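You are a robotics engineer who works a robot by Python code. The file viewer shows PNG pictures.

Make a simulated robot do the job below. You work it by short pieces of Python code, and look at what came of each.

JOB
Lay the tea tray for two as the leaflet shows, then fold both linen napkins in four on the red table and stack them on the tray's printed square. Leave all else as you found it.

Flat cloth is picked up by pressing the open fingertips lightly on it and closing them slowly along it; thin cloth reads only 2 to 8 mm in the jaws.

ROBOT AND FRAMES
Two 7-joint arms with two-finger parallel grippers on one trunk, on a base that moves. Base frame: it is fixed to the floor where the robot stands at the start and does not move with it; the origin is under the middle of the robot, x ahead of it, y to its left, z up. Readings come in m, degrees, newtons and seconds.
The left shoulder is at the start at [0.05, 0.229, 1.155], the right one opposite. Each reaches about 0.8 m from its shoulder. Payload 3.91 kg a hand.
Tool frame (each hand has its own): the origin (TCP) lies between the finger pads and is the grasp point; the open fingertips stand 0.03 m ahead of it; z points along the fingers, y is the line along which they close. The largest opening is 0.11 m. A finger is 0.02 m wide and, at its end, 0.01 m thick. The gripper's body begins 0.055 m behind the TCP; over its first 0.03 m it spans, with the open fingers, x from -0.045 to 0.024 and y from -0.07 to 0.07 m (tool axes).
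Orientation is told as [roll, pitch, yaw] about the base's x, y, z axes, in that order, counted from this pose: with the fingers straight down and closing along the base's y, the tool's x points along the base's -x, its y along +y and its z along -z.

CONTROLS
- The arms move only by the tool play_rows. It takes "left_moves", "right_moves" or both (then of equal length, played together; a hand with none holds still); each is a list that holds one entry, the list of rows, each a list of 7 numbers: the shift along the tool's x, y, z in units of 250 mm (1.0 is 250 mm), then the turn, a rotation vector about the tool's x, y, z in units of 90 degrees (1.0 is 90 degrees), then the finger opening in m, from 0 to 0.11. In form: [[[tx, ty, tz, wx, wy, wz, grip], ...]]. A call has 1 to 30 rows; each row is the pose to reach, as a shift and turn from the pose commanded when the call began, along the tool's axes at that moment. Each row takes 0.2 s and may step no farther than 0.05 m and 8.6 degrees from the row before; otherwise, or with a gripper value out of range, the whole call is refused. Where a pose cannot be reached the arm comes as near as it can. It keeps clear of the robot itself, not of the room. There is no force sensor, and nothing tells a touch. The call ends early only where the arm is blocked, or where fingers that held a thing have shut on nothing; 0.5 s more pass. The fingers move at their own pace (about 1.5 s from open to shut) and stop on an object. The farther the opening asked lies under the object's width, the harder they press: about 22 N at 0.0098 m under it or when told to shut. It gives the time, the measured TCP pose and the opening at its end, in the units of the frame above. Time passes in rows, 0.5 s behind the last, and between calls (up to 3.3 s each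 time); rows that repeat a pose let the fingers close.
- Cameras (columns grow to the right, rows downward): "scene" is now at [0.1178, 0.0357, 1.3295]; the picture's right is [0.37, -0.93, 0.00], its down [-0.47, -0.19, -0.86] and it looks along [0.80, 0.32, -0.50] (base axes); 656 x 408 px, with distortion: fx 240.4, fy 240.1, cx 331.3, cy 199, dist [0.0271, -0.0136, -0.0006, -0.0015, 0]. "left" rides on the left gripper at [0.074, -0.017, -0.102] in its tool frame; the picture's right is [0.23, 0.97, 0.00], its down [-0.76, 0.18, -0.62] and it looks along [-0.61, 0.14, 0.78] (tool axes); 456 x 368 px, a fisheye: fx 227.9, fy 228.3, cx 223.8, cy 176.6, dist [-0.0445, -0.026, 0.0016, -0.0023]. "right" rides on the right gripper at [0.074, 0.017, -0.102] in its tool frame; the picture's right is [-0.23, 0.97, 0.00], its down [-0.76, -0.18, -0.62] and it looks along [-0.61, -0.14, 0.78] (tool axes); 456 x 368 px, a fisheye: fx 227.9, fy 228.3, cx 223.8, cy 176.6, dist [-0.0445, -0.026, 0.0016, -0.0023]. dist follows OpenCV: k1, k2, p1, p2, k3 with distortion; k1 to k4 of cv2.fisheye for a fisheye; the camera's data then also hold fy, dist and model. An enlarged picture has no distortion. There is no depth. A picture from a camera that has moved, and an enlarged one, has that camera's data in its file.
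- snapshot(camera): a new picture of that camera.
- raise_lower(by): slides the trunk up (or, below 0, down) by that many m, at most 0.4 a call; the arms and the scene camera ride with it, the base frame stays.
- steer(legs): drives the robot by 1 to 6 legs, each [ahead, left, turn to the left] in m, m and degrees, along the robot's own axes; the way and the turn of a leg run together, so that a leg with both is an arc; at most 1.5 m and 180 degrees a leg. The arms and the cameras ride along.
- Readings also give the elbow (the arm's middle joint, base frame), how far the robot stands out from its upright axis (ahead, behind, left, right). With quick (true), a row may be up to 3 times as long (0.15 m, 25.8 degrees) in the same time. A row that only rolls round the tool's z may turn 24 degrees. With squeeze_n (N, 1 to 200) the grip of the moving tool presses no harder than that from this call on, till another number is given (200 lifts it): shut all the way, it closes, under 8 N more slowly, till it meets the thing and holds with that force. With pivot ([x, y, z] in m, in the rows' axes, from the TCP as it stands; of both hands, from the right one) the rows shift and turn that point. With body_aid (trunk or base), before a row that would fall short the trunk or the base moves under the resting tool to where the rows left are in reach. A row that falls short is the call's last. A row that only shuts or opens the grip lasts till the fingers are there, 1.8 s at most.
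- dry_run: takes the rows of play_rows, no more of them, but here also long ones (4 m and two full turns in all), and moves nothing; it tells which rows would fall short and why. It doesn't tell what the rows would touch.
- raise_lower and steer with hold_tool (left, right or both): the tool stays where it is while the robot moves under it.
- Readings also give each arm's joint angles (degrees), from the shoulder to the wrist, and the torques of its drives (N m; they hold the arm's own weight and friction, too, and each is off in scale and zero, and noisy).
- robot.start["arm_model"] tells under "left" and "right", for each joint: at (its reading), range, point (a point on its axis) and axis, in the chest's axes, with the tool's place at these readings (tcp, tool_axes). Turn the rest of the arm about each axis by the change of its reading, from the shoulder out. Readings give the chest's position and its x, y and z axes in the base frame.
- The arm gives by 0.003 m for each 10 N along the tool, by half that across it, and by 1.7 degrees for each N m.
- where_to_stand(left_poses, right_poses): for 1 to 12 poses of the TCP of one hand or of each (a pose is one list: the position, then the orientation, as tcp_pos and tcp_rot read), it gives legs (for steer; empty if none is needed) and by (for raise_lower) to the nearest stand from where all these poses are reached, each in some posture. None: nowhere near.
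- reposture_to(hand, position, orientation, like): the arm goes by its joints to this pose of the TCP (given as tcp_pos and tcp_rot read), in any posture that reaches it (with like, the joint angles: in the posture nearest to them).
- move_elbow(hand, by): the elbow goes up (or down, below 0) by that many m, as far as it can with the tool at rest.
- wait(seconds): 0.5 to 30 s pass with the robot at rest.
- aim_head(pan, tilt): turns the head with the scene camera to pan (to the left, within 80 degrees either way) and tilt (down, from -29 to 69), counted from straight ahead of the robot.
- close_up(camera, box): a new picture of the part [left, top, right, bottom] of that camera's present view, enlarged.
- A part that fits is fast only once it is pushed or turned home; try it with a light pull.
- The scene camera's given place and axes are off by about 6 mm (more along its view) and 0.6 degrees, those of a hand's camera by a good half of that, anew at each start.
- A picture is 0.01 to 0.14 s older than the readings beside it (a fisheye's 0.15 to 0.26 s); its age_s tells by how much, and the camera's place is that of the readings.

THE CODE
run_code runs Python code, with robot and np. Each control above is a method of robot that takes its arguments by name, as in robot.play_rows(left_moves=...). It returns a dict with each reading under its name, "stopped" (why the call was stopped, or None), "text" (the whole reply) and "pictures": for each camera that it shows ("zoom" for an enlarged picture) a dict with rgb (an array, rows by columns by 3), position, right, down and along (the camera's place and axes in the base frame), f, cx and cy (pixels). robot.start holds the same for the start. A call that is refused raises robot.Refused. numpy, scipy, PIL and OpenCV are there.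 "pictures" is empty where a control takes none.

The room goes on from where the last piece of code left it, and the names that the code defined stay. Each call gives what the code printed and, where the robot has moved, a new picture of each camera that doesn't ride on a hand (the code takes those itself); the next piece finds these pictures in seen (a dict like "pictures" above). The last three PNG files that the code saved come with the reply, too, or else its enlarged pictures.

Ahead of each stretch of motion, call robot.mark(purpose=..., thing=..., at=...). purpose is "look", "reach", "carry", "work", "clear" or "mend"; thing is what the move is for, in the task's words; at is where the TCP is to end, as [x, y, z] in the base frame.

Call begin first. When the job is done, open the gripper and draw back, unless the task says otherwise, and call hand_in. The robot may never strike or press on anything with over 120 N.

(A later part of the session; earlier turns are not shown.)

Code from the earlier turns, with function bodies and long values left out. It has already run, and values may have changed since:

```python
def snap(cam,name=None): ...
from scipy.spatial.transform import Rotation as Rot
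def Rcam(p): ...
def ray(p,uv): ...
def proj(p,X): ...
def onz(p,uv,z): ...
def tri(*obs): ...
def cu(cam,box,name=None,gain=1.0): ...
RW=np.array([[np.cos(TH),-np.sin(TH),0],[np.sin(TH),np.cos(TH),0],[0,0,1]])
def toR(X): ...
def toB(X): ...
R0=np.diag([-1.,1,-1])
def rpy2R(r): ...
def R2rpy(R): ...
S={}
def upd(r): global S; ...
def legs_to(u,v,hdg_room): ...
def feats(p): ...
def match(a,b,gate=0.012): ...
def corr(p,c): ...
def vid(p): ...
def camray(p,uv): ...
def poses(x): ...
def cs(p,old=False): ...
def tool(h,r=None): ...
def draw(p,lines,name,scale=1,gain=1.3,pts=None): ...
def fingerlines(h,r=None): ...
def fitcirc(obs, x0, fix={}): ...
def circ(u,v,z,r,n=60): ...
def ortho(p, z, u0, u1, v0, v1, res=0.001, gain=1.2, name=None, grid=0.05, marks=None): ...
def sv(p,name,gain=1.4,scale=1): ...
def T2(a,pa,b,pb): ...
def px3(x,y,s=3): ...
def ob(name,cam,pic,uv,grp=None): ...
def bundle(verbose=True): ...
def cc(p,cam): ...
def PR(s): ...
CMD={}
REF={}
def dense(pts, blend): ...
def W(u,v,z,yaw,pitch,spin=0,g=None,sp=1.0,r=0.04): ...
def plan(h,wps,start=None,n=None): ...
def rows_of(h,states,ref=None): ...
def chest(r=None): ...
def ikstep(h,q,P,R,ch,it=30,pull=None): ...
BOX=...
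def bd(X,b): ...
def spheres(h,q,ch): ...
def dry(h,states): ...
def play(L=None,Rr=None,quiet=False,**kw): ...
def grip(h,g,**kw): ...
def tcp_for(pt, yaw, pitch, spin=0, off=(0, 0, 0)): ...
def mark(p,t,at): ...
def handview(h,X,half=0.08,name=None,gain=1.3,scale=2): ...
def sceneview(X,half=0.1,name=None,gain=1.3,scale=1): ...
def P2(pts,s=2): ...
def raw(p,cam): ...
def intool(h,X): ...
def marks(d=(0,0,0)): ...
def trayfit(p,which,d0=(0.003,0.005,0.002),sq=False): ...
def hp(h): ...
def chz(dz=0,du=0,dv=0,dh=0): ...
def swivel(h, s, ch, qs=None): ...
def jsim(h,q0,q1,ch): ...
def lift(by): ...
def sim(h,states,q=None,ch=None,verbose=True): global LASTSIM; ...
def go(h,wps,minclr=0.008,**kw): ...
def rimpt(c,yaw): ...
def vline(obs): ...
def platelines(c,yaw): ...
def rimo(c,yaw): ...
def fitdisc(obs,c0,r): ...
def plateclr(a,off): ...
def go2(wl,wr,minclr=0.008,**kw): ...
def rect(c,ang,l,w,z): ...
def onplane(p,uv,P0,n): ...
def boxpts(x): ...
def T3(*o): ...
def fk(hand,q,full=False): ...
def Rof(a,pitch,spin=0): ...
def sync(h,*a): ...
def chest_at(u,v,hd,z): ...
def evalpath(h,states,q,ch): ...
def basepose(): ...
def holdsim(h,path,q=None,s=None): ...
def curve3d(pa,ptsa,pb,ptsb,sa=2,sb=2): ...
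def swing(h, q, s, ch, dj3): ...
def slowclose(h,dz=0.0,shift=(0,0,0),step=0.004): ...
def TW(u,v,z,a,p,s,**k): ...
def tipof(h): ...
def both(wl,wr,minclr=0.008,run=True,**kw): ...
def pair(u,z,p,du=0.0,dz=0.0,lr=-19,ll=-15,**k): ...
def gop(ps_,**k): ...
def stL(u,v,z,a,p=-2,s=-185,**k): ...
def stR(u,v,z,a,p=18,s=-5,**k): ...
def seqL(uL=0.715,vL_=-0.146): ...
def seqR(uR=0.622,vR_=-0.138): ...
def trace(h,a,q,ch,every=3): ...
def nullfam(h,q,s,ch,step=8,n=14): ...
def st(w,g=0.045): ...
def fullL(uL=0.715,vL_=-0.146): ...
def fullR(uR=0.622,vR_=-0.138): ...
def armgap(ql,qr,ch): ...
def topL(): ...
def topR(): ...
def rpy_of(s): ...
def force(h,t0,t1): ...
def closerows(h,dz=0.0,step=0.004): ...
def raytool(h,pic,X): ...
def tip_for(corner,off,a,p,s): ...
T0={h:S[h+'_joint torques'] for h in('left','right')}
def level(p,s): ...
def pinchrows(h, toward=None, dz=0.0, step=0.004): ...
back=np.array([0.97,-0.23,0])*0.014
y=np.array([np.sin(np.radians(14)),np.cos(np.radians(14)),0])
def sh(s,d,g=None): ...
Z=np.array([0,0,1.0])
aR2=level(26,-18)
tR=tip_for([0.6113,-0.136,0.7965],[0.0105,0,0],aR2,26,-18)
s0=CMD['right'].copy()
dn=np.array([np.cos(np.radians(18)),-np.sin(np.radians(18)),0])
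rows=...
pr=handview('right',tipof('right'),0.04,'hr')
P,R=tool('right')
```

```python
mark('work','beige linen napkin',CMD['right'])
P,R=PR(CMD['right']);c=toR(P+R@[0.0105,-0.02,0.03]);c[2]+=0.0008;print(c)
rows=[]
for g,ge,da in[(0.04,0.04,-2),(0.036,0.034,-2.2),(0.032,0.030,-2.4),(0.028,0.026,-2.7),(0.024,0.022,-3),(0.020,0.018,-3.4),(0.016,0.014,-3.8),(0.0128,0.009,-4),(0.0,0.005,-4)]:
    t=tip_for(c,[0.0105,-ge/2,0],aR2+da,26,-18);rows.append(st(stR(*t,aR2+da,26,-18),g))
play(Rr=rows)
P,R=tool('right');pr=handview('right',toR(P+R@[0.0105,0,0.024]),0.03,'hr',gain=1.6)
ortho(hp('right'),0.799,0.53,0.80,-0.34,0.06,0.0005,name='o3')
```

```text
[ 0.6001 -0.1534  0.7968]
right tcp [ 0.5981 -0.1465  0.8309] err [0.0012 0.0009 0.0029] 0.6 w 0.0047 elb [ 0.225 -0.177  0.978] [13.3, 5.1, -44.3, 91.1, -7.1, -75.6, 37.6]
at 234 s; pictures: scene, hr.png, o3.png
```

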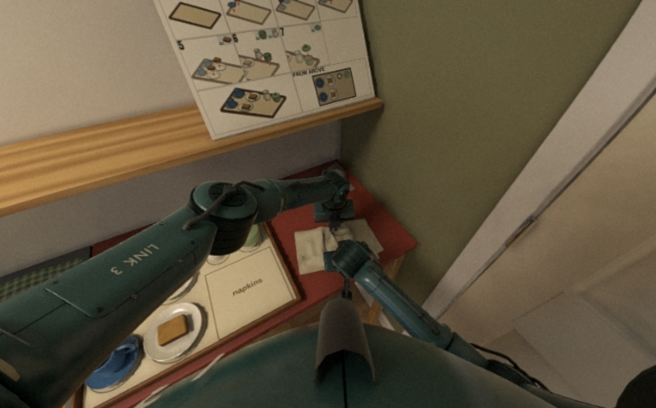

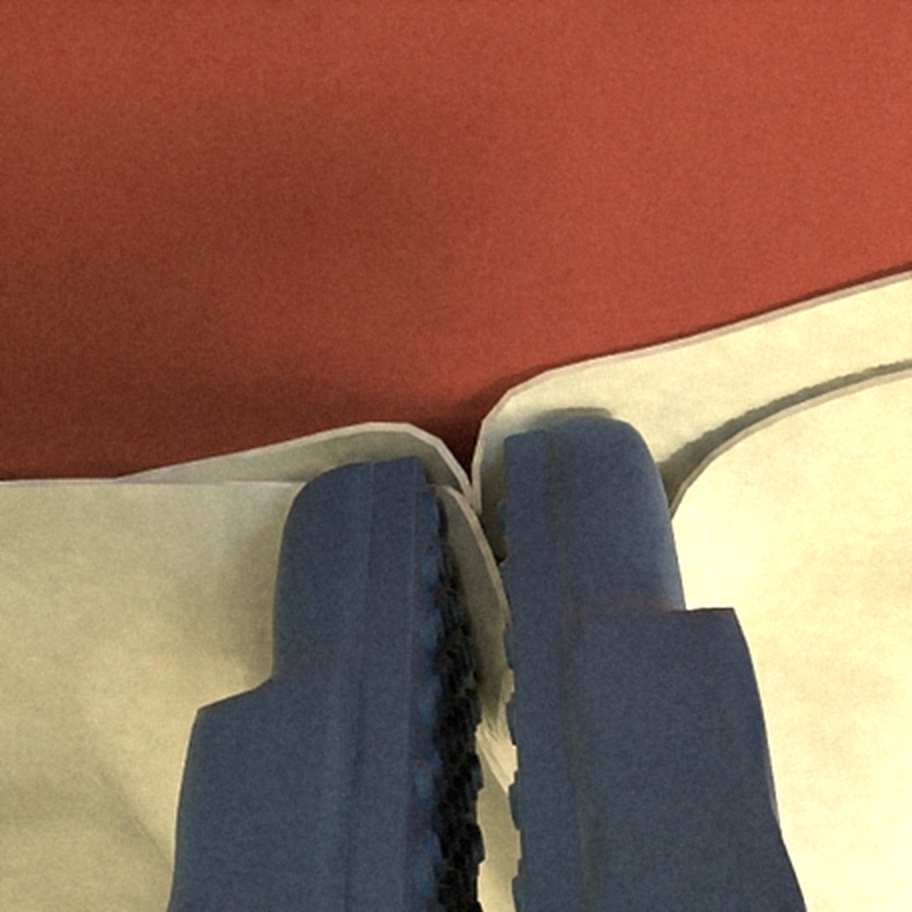

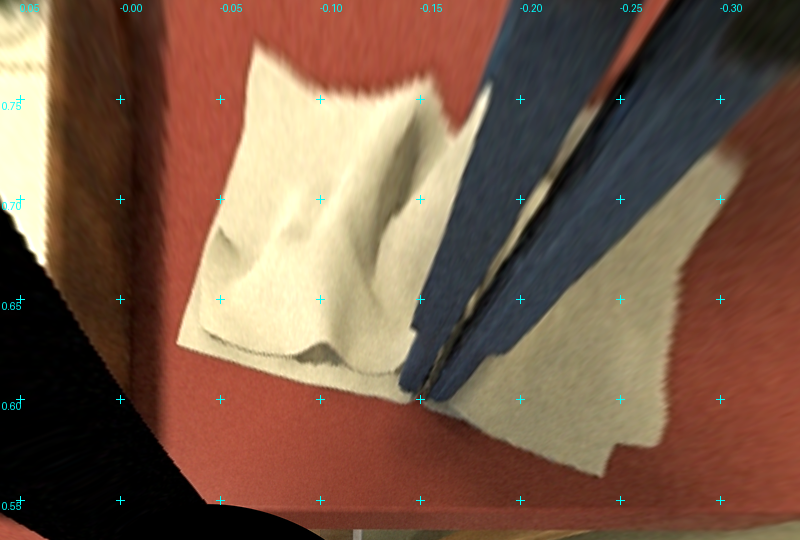

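```python
BOX['bowl']=([0.765,0.017,0.8],[0.855,0.107,0.882]);BOX['jug']=([0.778,0.10,0.8],[0.845,0.19,0.876]);BOX['cakes']=([0.58,0.215,0.8],[0.87,0.46,0.83]);BOX['cups']=([0.58,0.33,0.8],[0.87,0.46,0.88])
tl,tr=tipof('left'),tipof('right');print(tl,tr,np.linalg.norm((tl-tr)[:2]),CMD)
def pr2(u,v,z,ang,a,pl=10,pr=26,sep=0.122,dzl=0.003,**k):
    d=np.array([np.cos(np.radians(ang)),np.sin(np.radians(ang))])*sep/2
    return stL(u+d[0],v+d[1],z+dzl,a,pl,-191+ang,**k),stR(u-d[0],v-d[1],z,a,pr,-4+ang,**k)
up=[pr2(0.667,-0.168,0.83,-13,-5,8,sep=0.121,sp=0.5),pr2(0.652,-0.19,0.895,-6,-3,11,sp=0.6),pr2(0.645,-0.20,0.945,-2,-3,13,sp=0.6)]
gop(up,run=False)
aL=plan('left',[p[0] for p in up]);aR=plan('right',[p[1] for p in up]);ql=sim('left',aL,verbose=False);qr=sim('right',aR,verbose=False)
lay=[pr2(0.648,-0.16,0.925,0,-6,13,sp=0.6),pr2(0.655,-0.105,0.885,0,-12,12,sp=0.6),pr2(0.66,-0.065,0.84,0,-18,11,sp=0.6),pr2(0.66,-0.04,0.815,0,-22,10,sp=0.5)]
bL=plan('left',[p[0] for p in lay],start=aL[-1]);bR=plan('right',[p[1] for p in lay],start=aR[-1]);ql2=sim('left',bL,q=ql);qr2=sim('right',bR,q=qr)
print(evalpath('right',bR,qr,chest())[:5],armgap(ql,qr,chest()),armgap(ql2,qr2,chest()))
dry('right',np.r_[aR,bR]);dry('left',np.r_[aL,bL])
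```

```text
[ 0.7269 -0.1813  0.8051] [ 0.6112 -0.1533  0.8048] 0.1190970258546827 {'left': array([   0.7224,   -0.179 ,    0.8326,   -3.7576,    8.    , -205.    ,
          0.    ]), 'right': array([  0.5969,  -0.1474,   0.828 , -13.1183,  26.    , -18.    ,
         0.    ])}
left n 8 err 0.0001 margin 15 q [  90.   -4. -116.   58.   90.  -65.  -99.] elbow [0.631 0.089 1.269] {('cam', 'shelf'): (0.02, 6)}
right n 8 err 0.0000 margin 18 q [ 21.  16. -35. 115.  19. -97.  19.] elbow [ 0.229 -0.25   1.003] {}
right path (np.float64(0.0), 18, 6, np.float64(0.069), np.float64(0.206))
sep [0.12  0.12  0.12  0.121 0.121 0.122 0.122 0.122]
left n 10 err 0.0000 margin 20 q [  81.   30. -127.   90.   56.  -29.  -78.] elbow [0.688 0.265 1.221] {('cam', 'shelf'): (0.021, 0), ('body', 'bowl'): (0.022, 9)}
right n 10 err 0.0000 margin 18 q [ 16.  -5. -64.  84. -20. -89.  43.] elbow [ 0.263 -0.128  0.985] {}
(np.float64(0.0), 18, 2, np.float64(0.073), np.float64(0.156)) (0.047, 'housing', 'body') (0.052, 'housing', 'body')
every row is in reach
every row is in reach
at 234 s; pictures: scene
```

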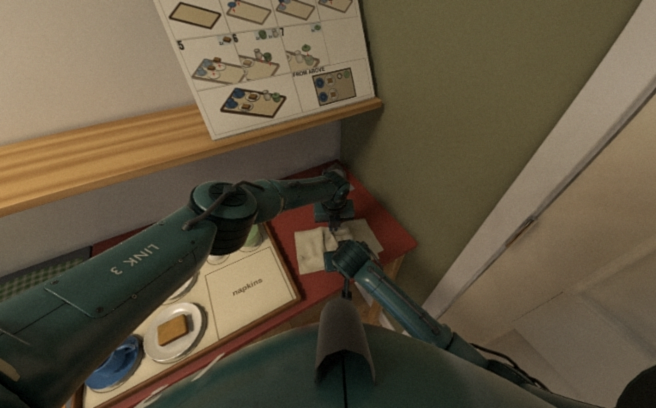

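```python
mark('work','beige linen napkin',up[-1][1]['s'])
gop(up)
z=sceneview([0.65,-0.19,0.87],0.13,'z1',1.3,2)
sv(hp('left'),'hl',1.4,2);sv(hp('right'),'hr',1.3,2)
```

```text
left n 8 err 0.0001 margin 15 q [  90.   -4. -116.   58.   90.  -65.  -99.] elbow [0.631 0.089 1.269] {('cam', 'shelf'): (0.02, 6)}
right n 8 err 0.0000 margin 18 q [ 21.  16. -35. 115.  19. -97.  19.] elbow [ 0.229 -0.25   1.003] {}
right path (np.float64(0.0), 18, 6, np.float64(0.069), np.float64(0.206))
sep [0.12  0.12  0.12  0.121 0.121 0.122 0.122 0.122]
left tcp [ 0.6994 -0.2006  0.9774] err [ 0.0002 -0.      0.0002] 0.3 w 0.0015 elb [0.631 0.088 1.274] [91.3, -4.3, -118.0, 58.5, 92.6, -64.3, -99.1]
right tcp [ 0.5716 -0.1969  0.9723] err [ 0.0007 -0.0006  0.0004] 0.1 w 0.0022 elb [ 0.23  -0.253  1.004] [21.8, 16.5, -34.9, 114.9, 19.9, -96.5, 19.9]
at 237 s; pictures: scene, z1.png, hl.png, hr.png
```

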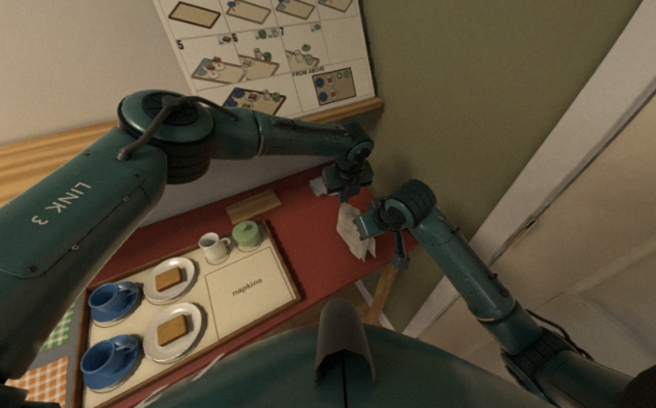

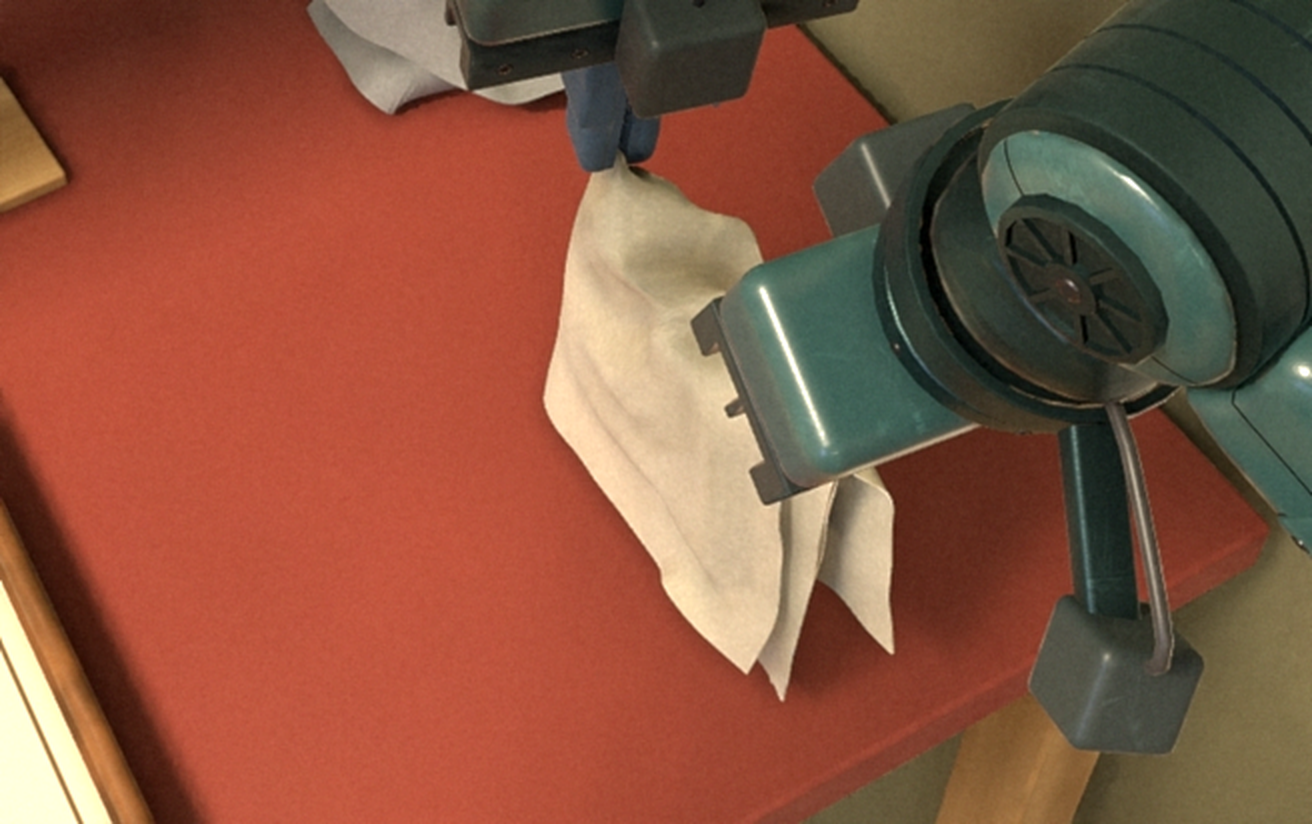

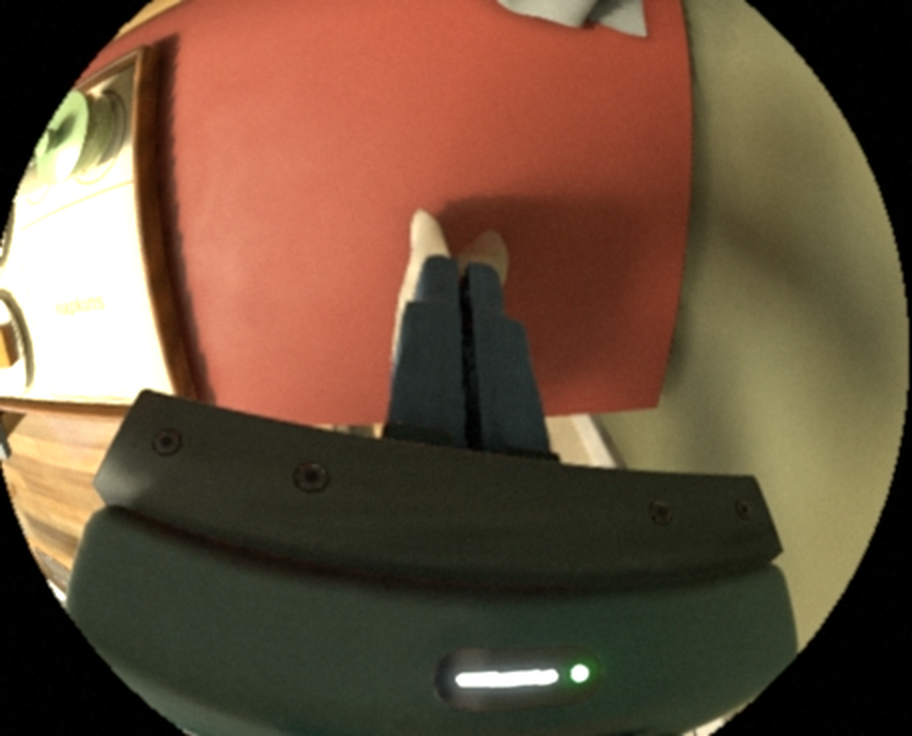

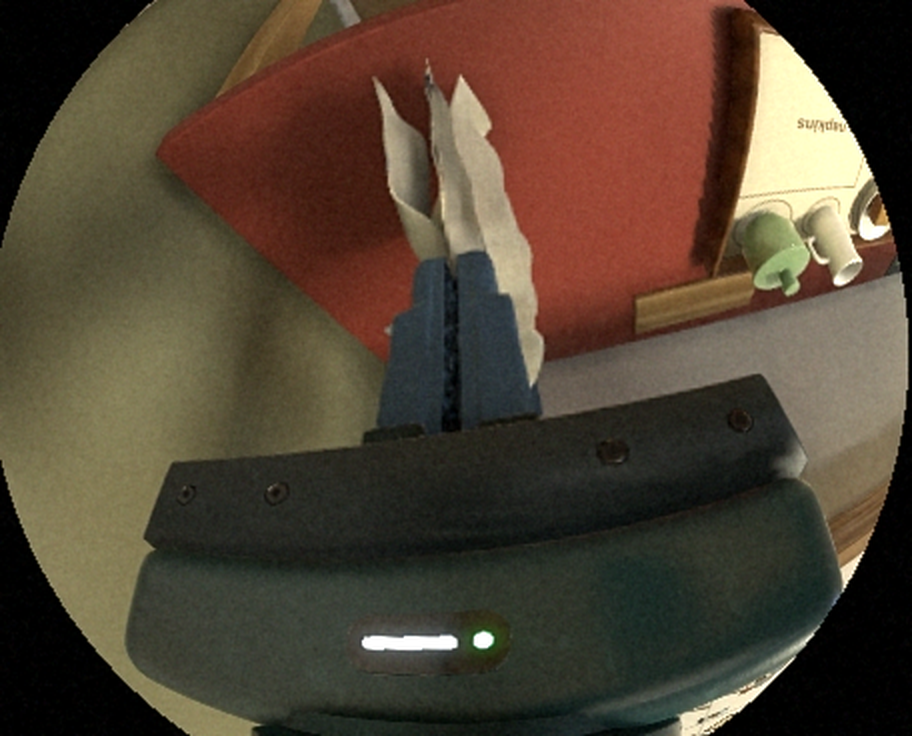

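```python
z=sceneview(tipof('left')-Z*0.02,0.04,'z1',1.3,2)
zr=handview('right',tipof('right')-Z*0.04,0.07,'hr',gain=1.4);zl=handview('left',tipof('left')-Z*0.01,0.04,'hl',gain=2)
```

```text
at 237 s; pictures: z1.png, hr.png, hl.png
```

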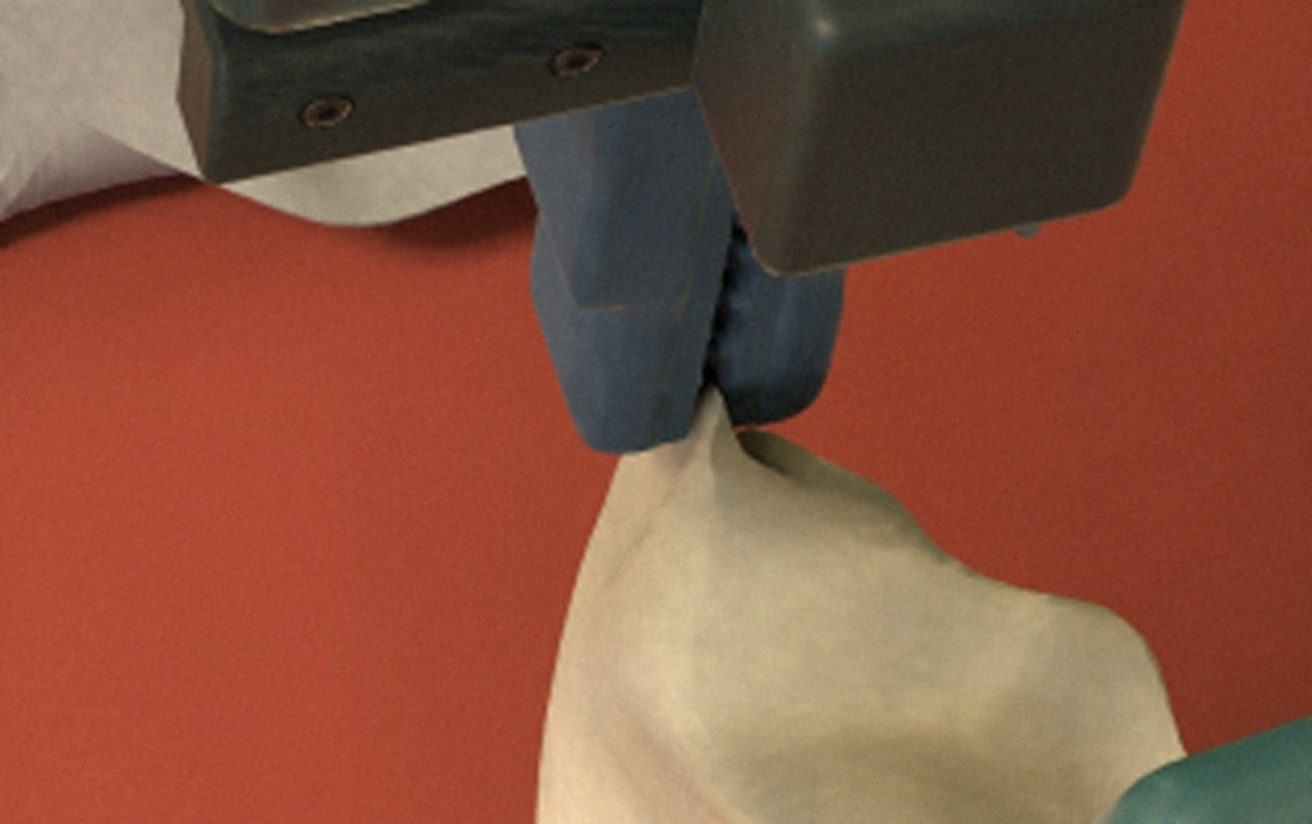

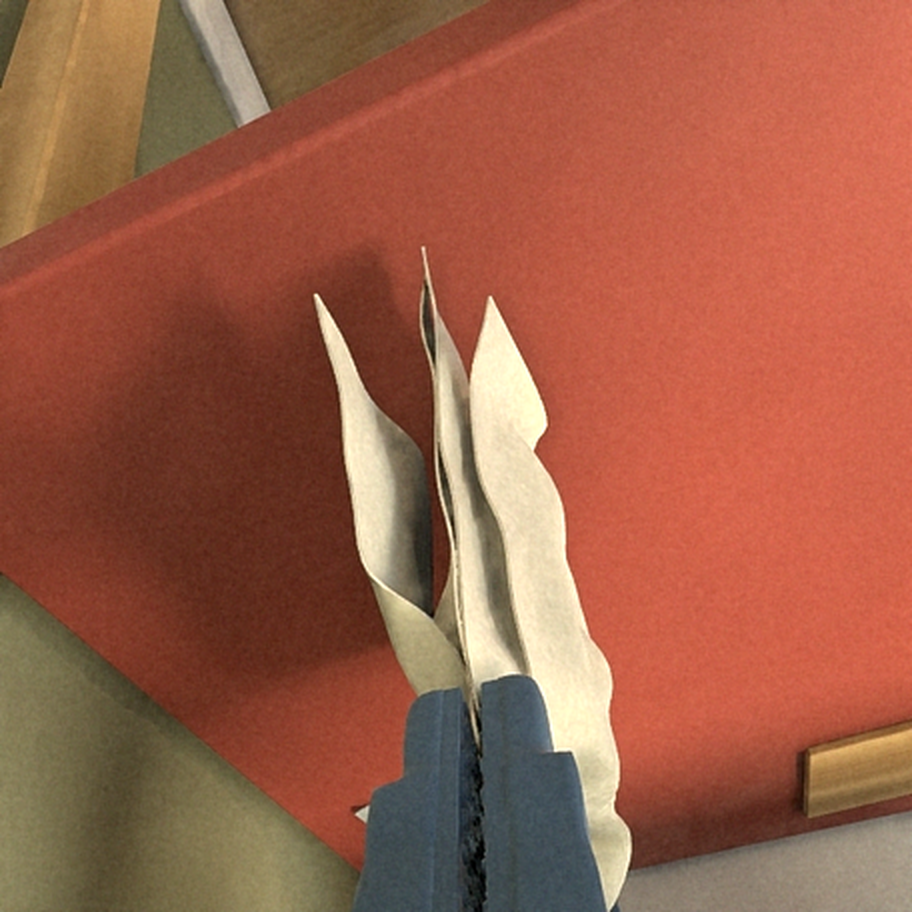

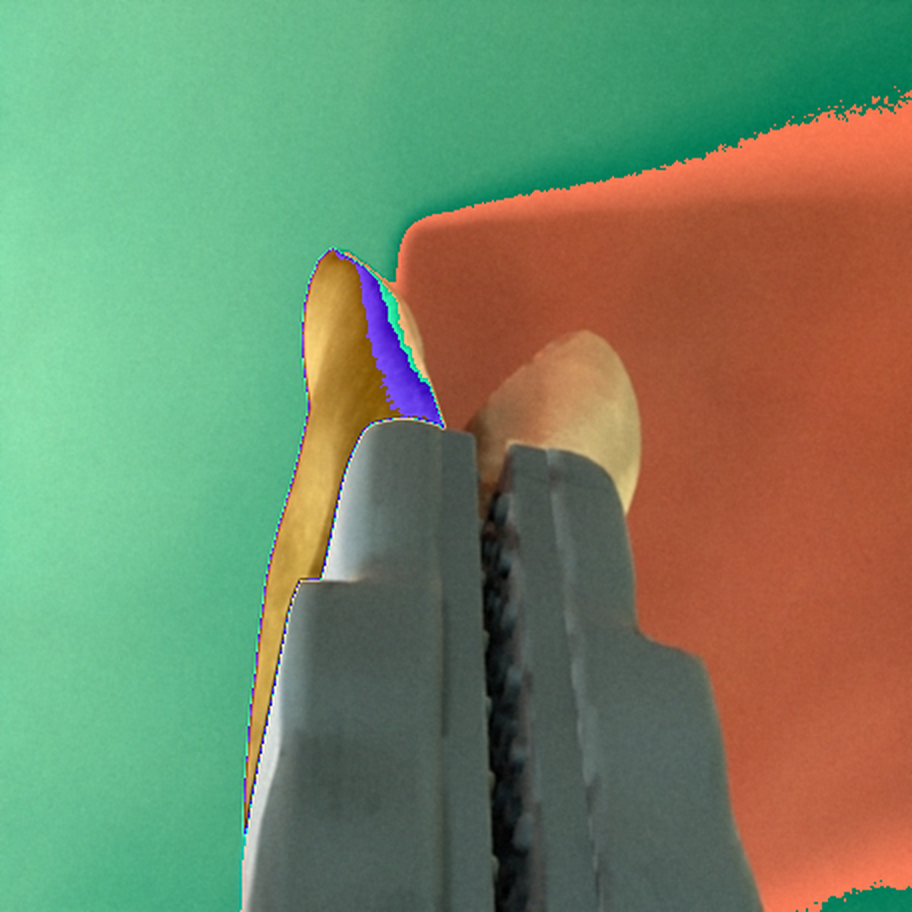

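```python
mark('work','beige linen napkin',lay[-1][1]['s'])
gop(lay)
z=sceneview([0.66,-0.10,0.81],0.13,'z1',1.3,2)
ortho(z,0.802,0.53,0.80,-0.30,0.06,0.0005,name='o1')
sv(hp('right'),'hr',1.3,2)
```

```text
left n 10 err 0.0000 margin 17 q [  82.   29. -130.   90.   55.  -28.  -76.] elbow [0.69  0.26  1.227] {('cam', 'shelf'): (0.021, 0), ('body', 'bowl'): (0.022, 9)}
right n 10 err 0.0000 margin 18 q [ 17.  -5. -65.  85. -20. -89.  44.] elbow [ 0.264 -0.131  0.984] {}
right path (np.float64(0.0), 18, 2, np.float64(0.071), np.float64(0.158))
sep [0.122 0.122 0.122 0.122 0.122 0.122 0.122 0.122 0.122 0.122]
left tcp [ 0.7159 -0.0283  0.8456] err [-0.0003  0.0005  0.0002] 0.3 w 0.0015 elb [0.689 0.271 1.216] [79.4, 31.1, -125.2, 89.9, 55.2, -30.6, -79.7]
right tcp [ 0.5866 -0.0285  0.8405] err [-0.0002  0.0003  0.0005] 0.6 w 0.0022 elb [ 0.27  -0.142  0.989] [18.9, -3.9, -67.5, 84.9, -16.9, -89.4, 46.2]
at 240 s; pictures: scene, z1.png, o1.png, hr.png
```

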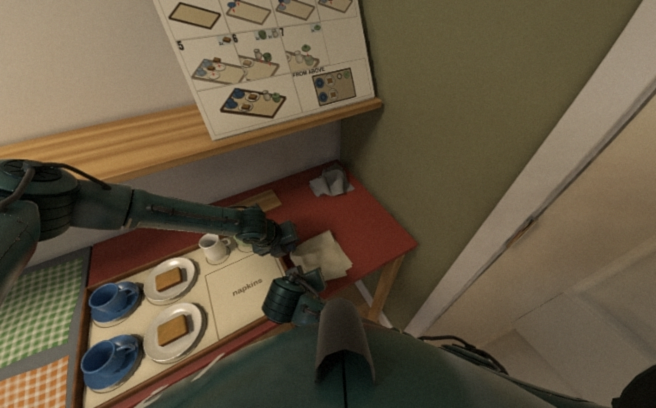

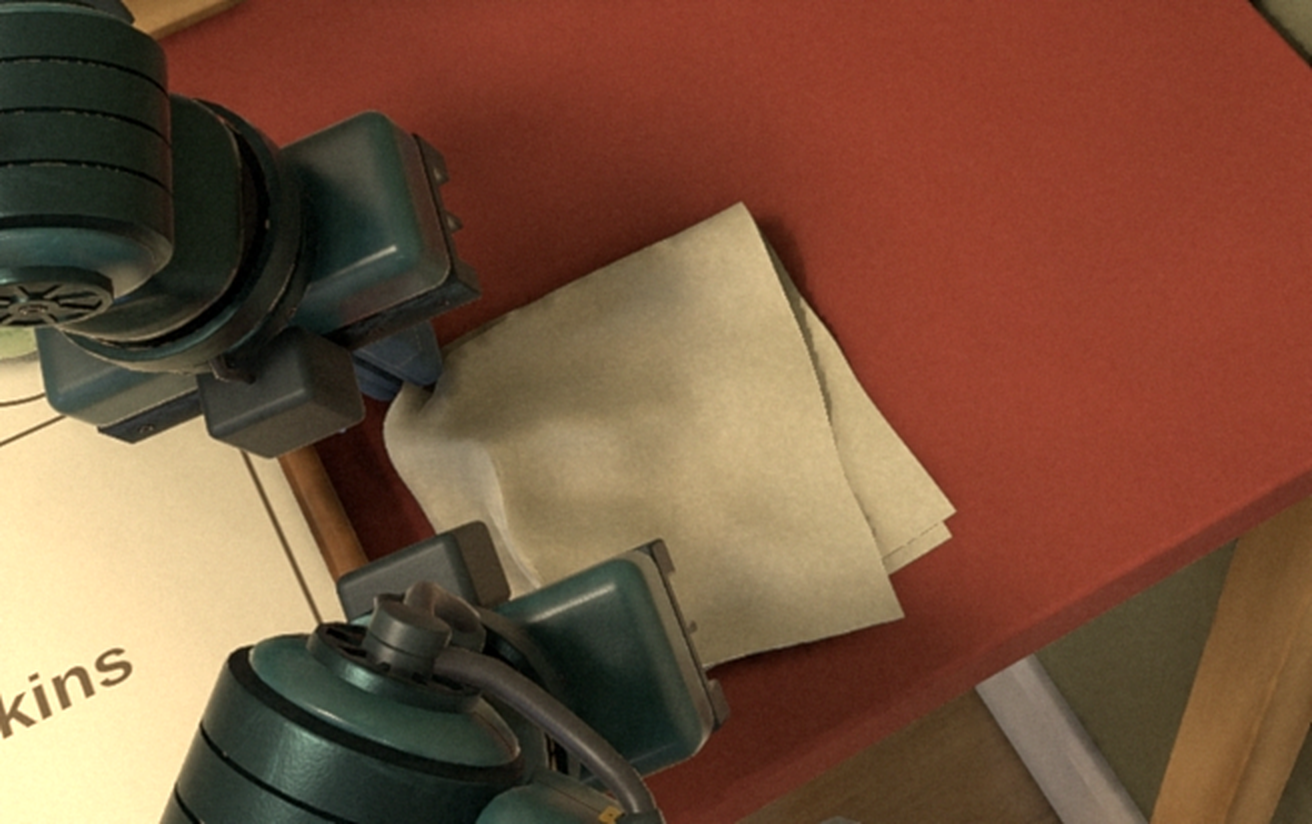

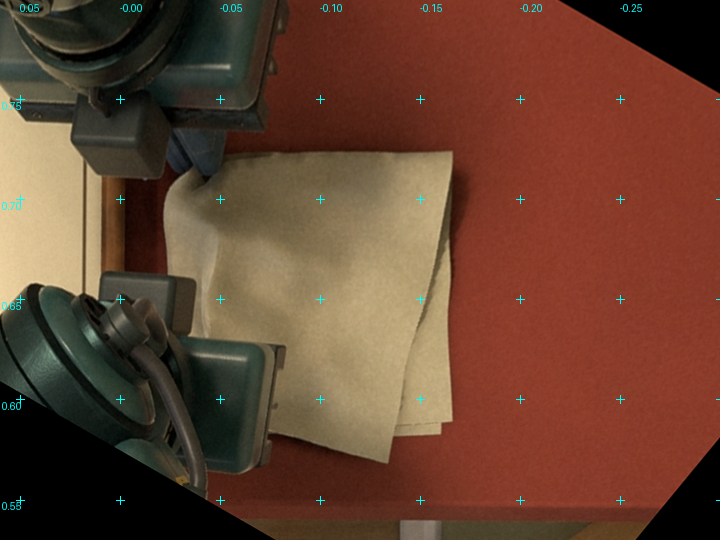

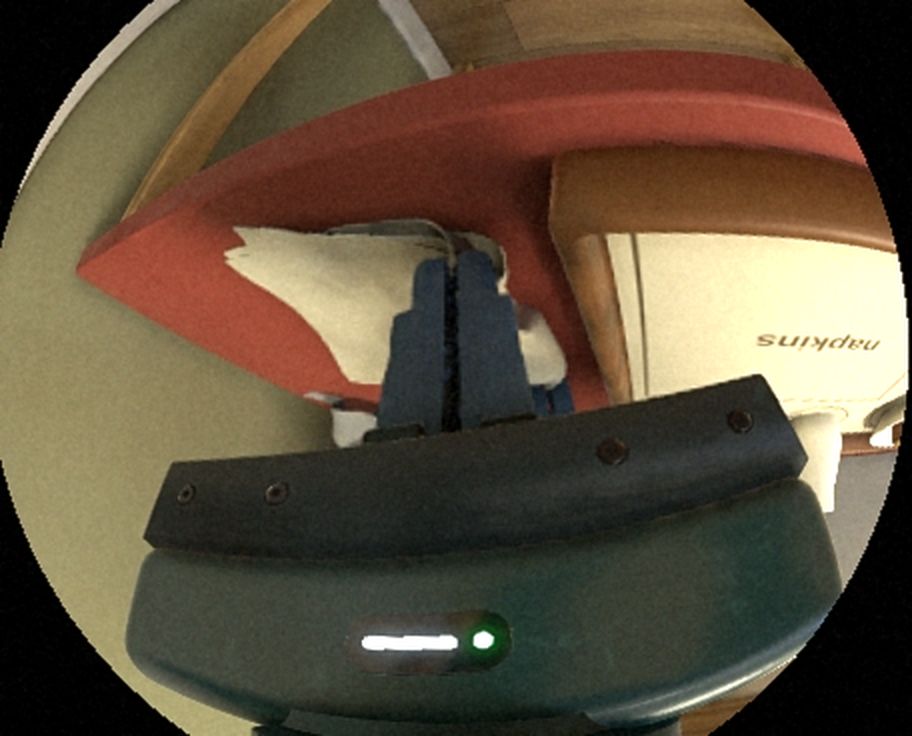

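```python
liftw=[pr2(0.68,-0.055,0.885,0,-14,11,sp=0.6)]
aL=plan('left',[p[0] for p in liftw]);aR=plan('right',[p[1] for p in liftw]);ql=sim('left',aL);qr=sim('right',aR)
b0=basepose();dv=0.16
for t in(0.25,0.5,0.75,1):
    ch2=chest_at(b0[0],b0[1]+dv*t,b0[2],b0[3]);sl=sh(aL[-1],[0,dv*t,0]);sr=sh(aR[-1],[0,dv*t,0]);sim('left',[sl],q=ql,ch=ch2)
down=[pr2(0.685,0.14,0.85,0,-20,11,sp=0.5),pr2(0.685,0.165,0.82,0,-27,11,sp=0.4)]
bL=plan('left',[p[0] for p in down],start=sl);bR=plan('right',[p[1] for p in down],start=sr);ql2=sim('left',bL,q=ql,ch=ch2);qr2=sim('right',bR,q=qr,ch=ch2);print(evalpath('right',bR,qr,ch2)[:5])
dry('right',np.r_[aR,bR-np.r_[0,dv,0,0,0,0,0]]);dry('left',np.r_[aL,bL-np.r_[0,dv,0,0,0,0,0]])
```

```text
left n 4 err 0.0000 margin 21 q [  91.   27. -125.   91.   73.  -42.  -88.] elbow [0.692 0.245 1.27 ] {('body', 'bowl'): (0.024, 0)}
right n 4 err 0.0000 margin 19 q [ 23.  -2. -60.  96.  -6. -95.  37.] elbow [ 0.285 -0.164  0.997] {}
left n 1 err 0.0000 margin 22 q [  91.   27. -125.   91.   73.  -42.  -88.] elbow [0.692 0.285 1.27 ] {}
left n 1 err 0.0000 margin 22 q [  91.   27. -125.   91.   73.  -42.  -88.] elbow [0.692 0.325 1.27 ] {}
left n 1 err 0.0000 margin 22 q [  91.   27. -125.   91.   73.  -42.  -88.] elbow [0.692 0.365 1.27 ] {}
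left n 1 err 0.0000 margin 22 q [  91.   27. -125.   91.   73.  -42.  -88.] elbow [0.692 0.405 1.27 ] {}
left n 6 err 0.0000 margin 19 q [  79.   41. -126.   92.   51.  -22.  -83.] elbow [0.685 0.483 1.221] {}
right n 6 err 0.0000 margin 7 q [ 22. -16. -71.  69. -21. -92.  51.] elbow [0.31  0.07  1.008] {('body', 'cakes'): (0.027, 5)}
(np.float64(0.0), 7, 2, np.float64(0.216), np.float64(0.132))
every row is in reach
every row is in reach
at 240 s; pictures: scene
```

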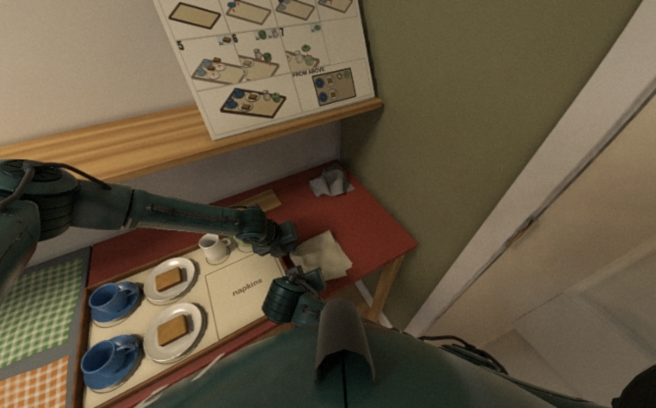

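```python
mark('carry','beige linen napkin',down[-1][1]['s'])
gop(liftw)
b0=basepose()
r=upd(robot.steer(legs=legs_to(b0[0],b0[1]+dv,b0[2])))
for h in('left','right'): sync(h)
print(basepose(),CMD,tipof('left'),tipof('right'),S['left_gripper_width'],S['right_gripper_width'])
z=sceneview([0.67,0.08,0.82],0.13,'z1',1.2,2)
ortho(z,0.806,0.53,0.80,-0.10,0.26,0.0005,name='o1')
sv(hp('right'),'hr',1.2,2)
```

```text
left n 4 err 0.0000 margin 21 q [  91.   27. -125.   91.   73.  -42.  -88.] elbow [0.692 0.245 1.27 ] {('body', 'bowl'): (0.024, 0)}
right n 4 err 0.0000 margin 19 q [ 23.  -2. -60.  96.  -6. -95.  37.] elbow [ 0.285 -0.164  0.997] {}
right path (np.float64(0.0), 19, 2, np.float64(0.141), np.float64(0.174))
sep [0.122 0.122 0.122 0.122]
left tcp [ 0.7358 -0.0476  0.9158] err [ 0.0003  0.0001 -0.0008] 0.1 w 0.0015 elb [0.692 0.253 1.256] [88.1, 28.6, -121.1, 90.6, 71.6, -45.5, -89.7]
right tcp [ 0.6065 -0.0481  0.912 ] err [ 0.0002 -0.0003  0.0008] 0.5 w 0.0022 elb [ 0.284 -0.163  0.995] [22.8, -2.0, -59.6, 96.9, -6.8, -95.0, 36.8]
[  0.2277   0.2591 -29.3058   1.276 ] {'left': array([  0.737 ,   0.1131,   0.9158, -14.0064,  11.0849, 169.1763,
         0.    ]), 'right': array([  0.6075,   0.1122,   0.912 , -13.9879,  26.3936,  -4.0288,
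         0.    ])} [0.7426 0.1059 0.8872] [0.6204 0.105  0.8859] 0.0015 0.0022
at 244 s; pictures: scene, z1.png, o1.png, hr.png
```

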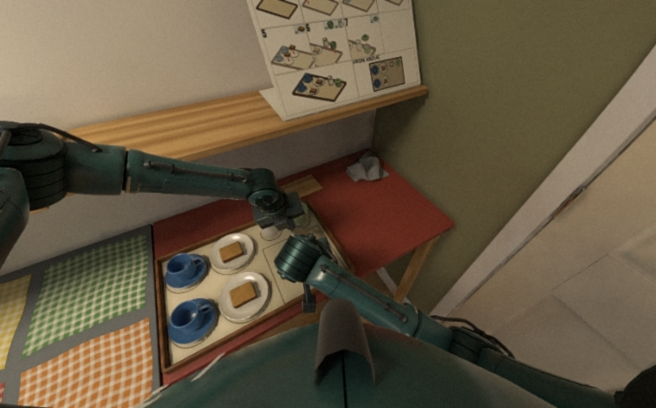

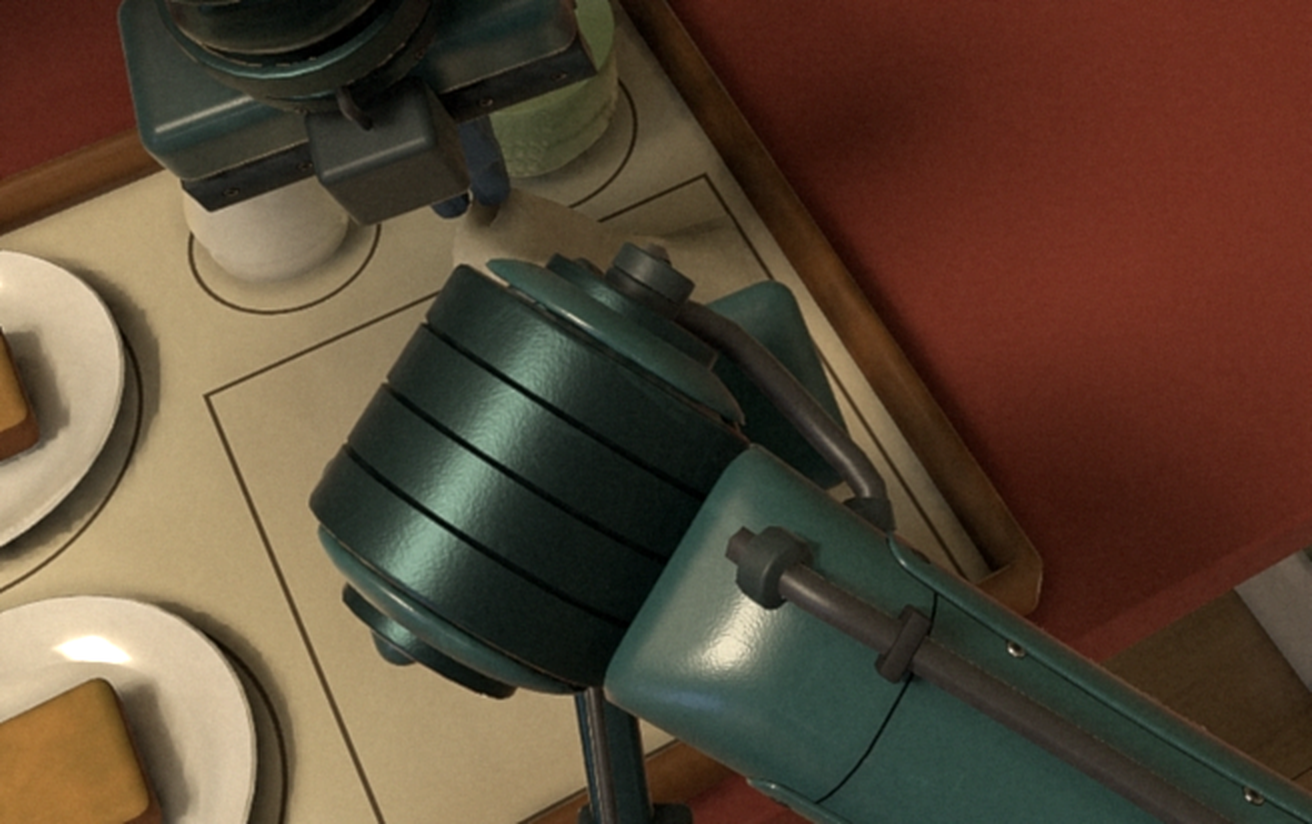

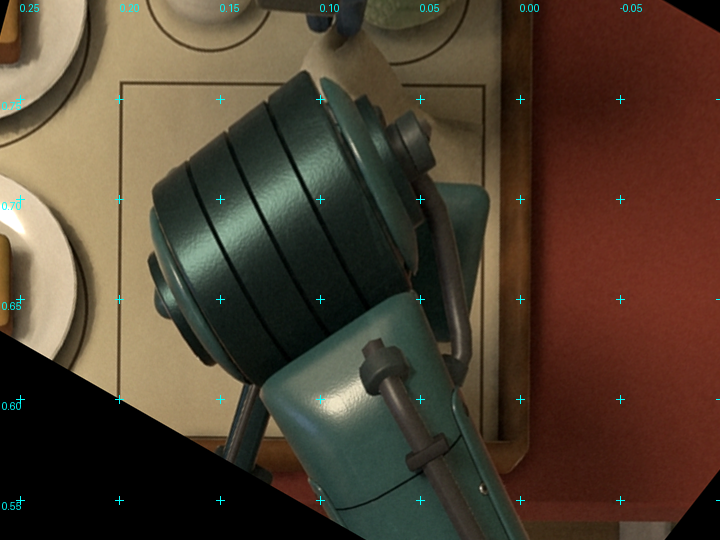

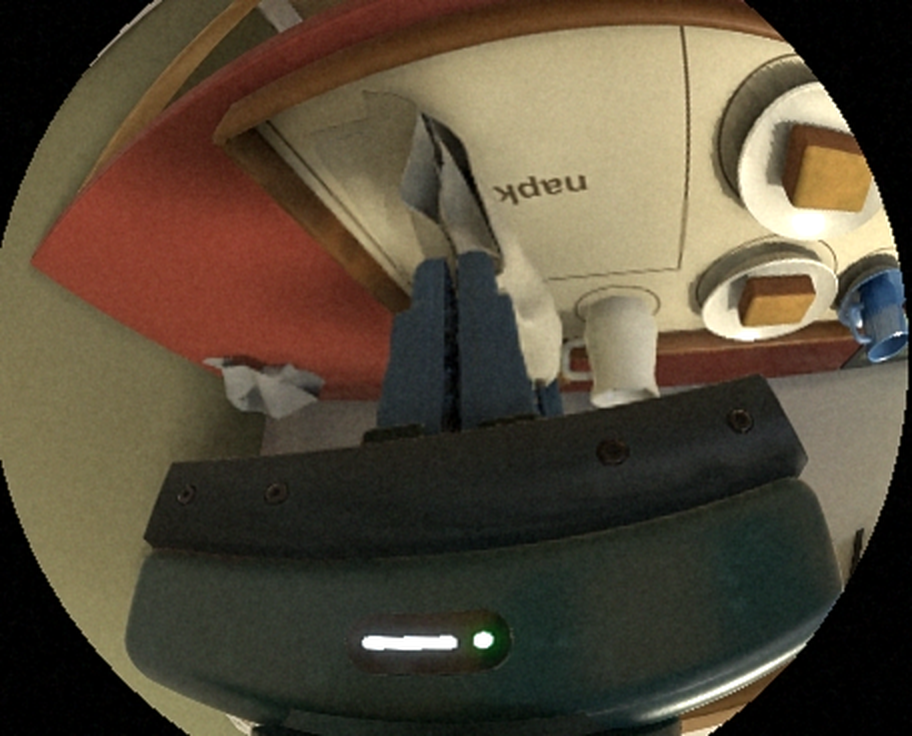

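```python
def sync(h,*a):
    P,R=tool(h);REF[h]=(P,R);e=Rot.from_matrix(RW.T@R@R0.T).as_euler('YXZ',degrees=True);sp_=e[2]+360*round((CMD[h][5]-e[2])/360);CMD[h]=np.r_[toR(P),e[1],-e[0],sp_,CMD[h][6]]
CMD['left'][5]-=360
down=[pr2(0.684,0.138,0.852,0,-20,11,sp=0.5),pr2(0.684,0.166,0.818,0,-27,11,sp=0.4)]
gop(down)
pr=hp('right');sv(pr,'hr',1.2,2);pl=hp('left');sv(pl,'hl',1.2,2)
z=sceneview([0.67,0.10,0.82],0.13)
ortho(z,0.806,0.53,0.80,-0.10,0.26,0.0005,name='o1')
```

```text
left n 6 err 0.0000 margin 24 q [  77.   42. -123.   93.   52.  -24.  -87.] elbow [0.682 0.491 1.211] {('body', 'cakes'): (0.03, 5)}
right n 6 err 0.0000 margin 7 q [ 22. -16. -70.  69. -22. -92.  51.] elbow [0.309 0.07  1.006] {('body', 'cakes'): (0.025, 5)}
right path (np.float64(0.0), 7, 2, np.float64(0.216), np.float64(0.13))
sep [0.122 0.122 0.122 0.122 0.122 0.122]
left tcp [0.7395 0.1786 0.8478] err [-0.0004 -0.0011  0.0006] 0.4 w 0.0015 elb [0.682 0.491 1.211] [76.7, 42.1, -122.2, 92.8, 52.5, -24.6, -86.9]
right tcp [0.6115 0.1783 0.8425] err [ 0.0002 -0.0013  0.0005] 0.6 w 0.0022 elb [0.336 0.04  1.021] [30.0, -13.6, -80.7, 69.8, -8.8, -93.7, 59.2]
at 247 s; pictures: scene, hr.png, hl.png, o1.png
```

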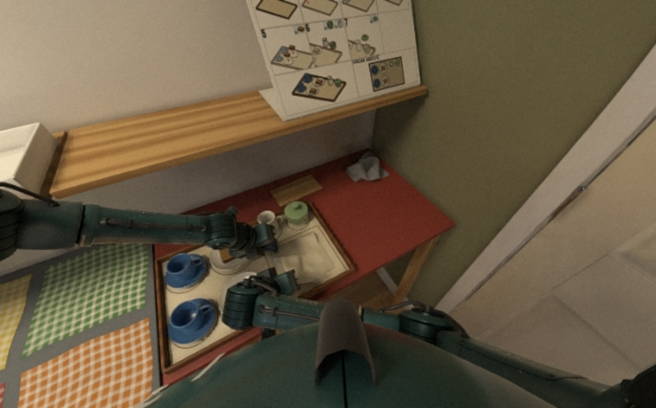

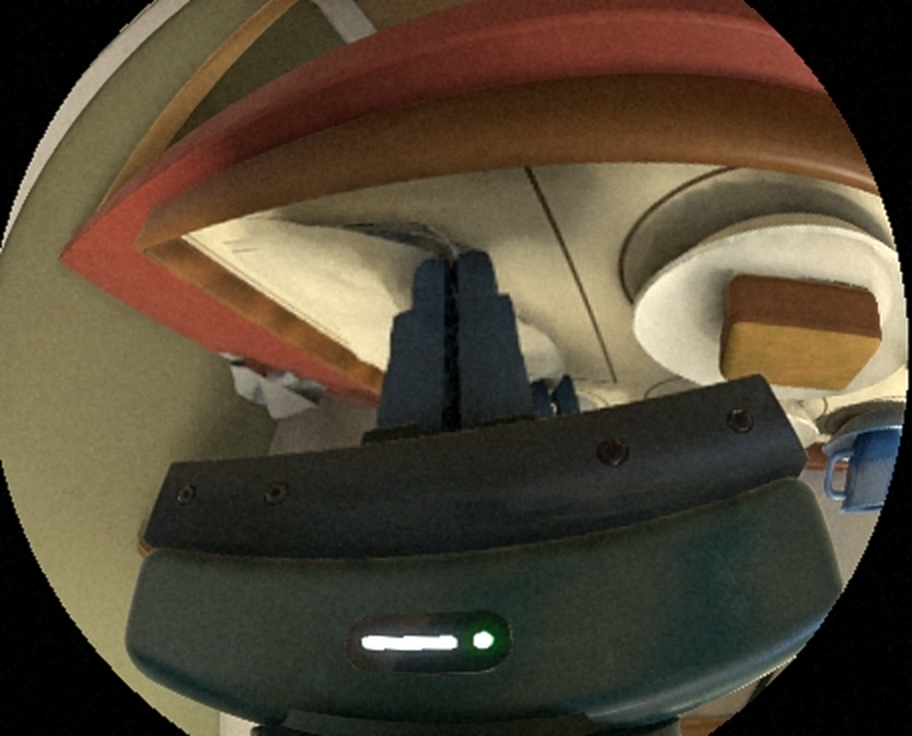

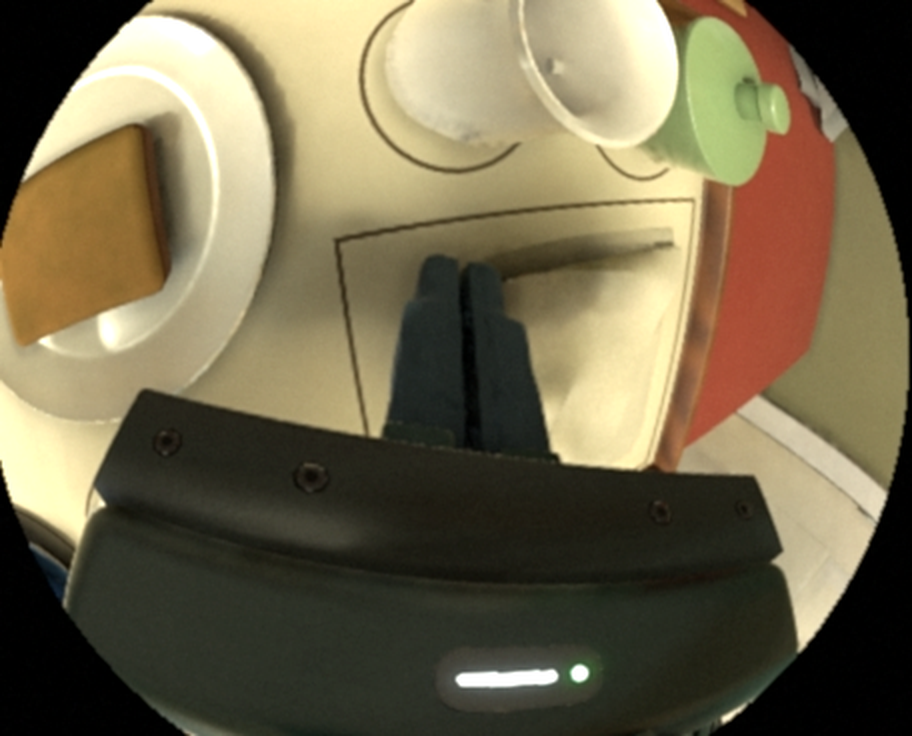

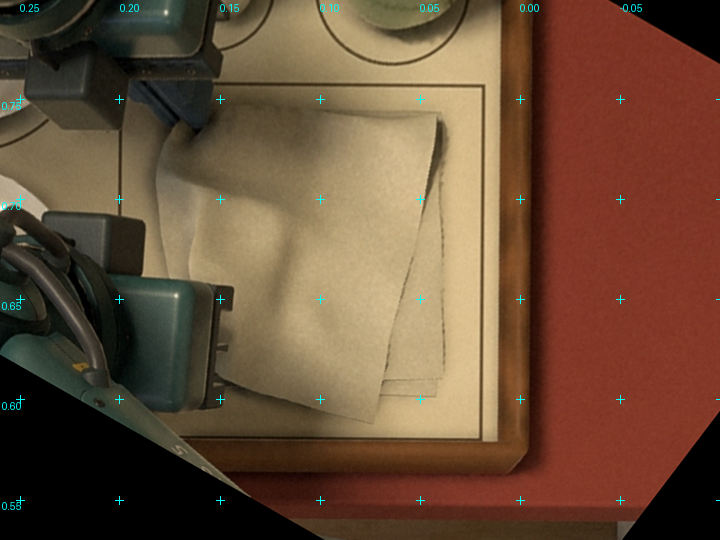

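```python
mark('clear','beige linen napkin',[0.59,0.13,0.91])
s0=CMD['right'].copy();s1=sh(s0,[0,0.0,-0.003],0.016)
a=np.r_[[s1,sh(s1,[-0.001,0.002,0.001],0.018)],plan('right',[stR(0.605,0.168,0.845,-25,26,-4,g=0.018,sp=0.5,r=0.015),stR(0.60,0.11,0.885,-10,24,-4,g=0.018,sp=0.7)],start=sh(s1,[-0.001,0.002,0.001],0.018))]
sim('right',a);play(Rr=a)
pr=handview('right',[0.63,0.11,0.806],0.10,'hr',gain=1.1)
ortho(pr,0.806,0.57,0.77,0.0,0.22,0.00025,name='o1',gain=1.1,grid=0.02)
pl=handview('left',[0.70,0.12,0.81],0.09,'hl',gain=1.1)
```

```text
right n 8 err 0.0001 margin 9 q [ 31.   5. -68. 101.   7. -96.  47.] elbow [ 0.3   -0.053  1.014] {('body', 'cakes'): (0.022, 0)}
right tcp [0.5882 0.1139 0.9129] err [ 0.0002 -0.0013  0.0009] 0.3 w 0.0182 elb [ 0.3   -0.056  1.013] [31.1, 5.2, -68.4, 101.7, 7.9, -96.0, 46.8]
at 249 s; pictures: scene, hr.png, o1.png, hl.png
```

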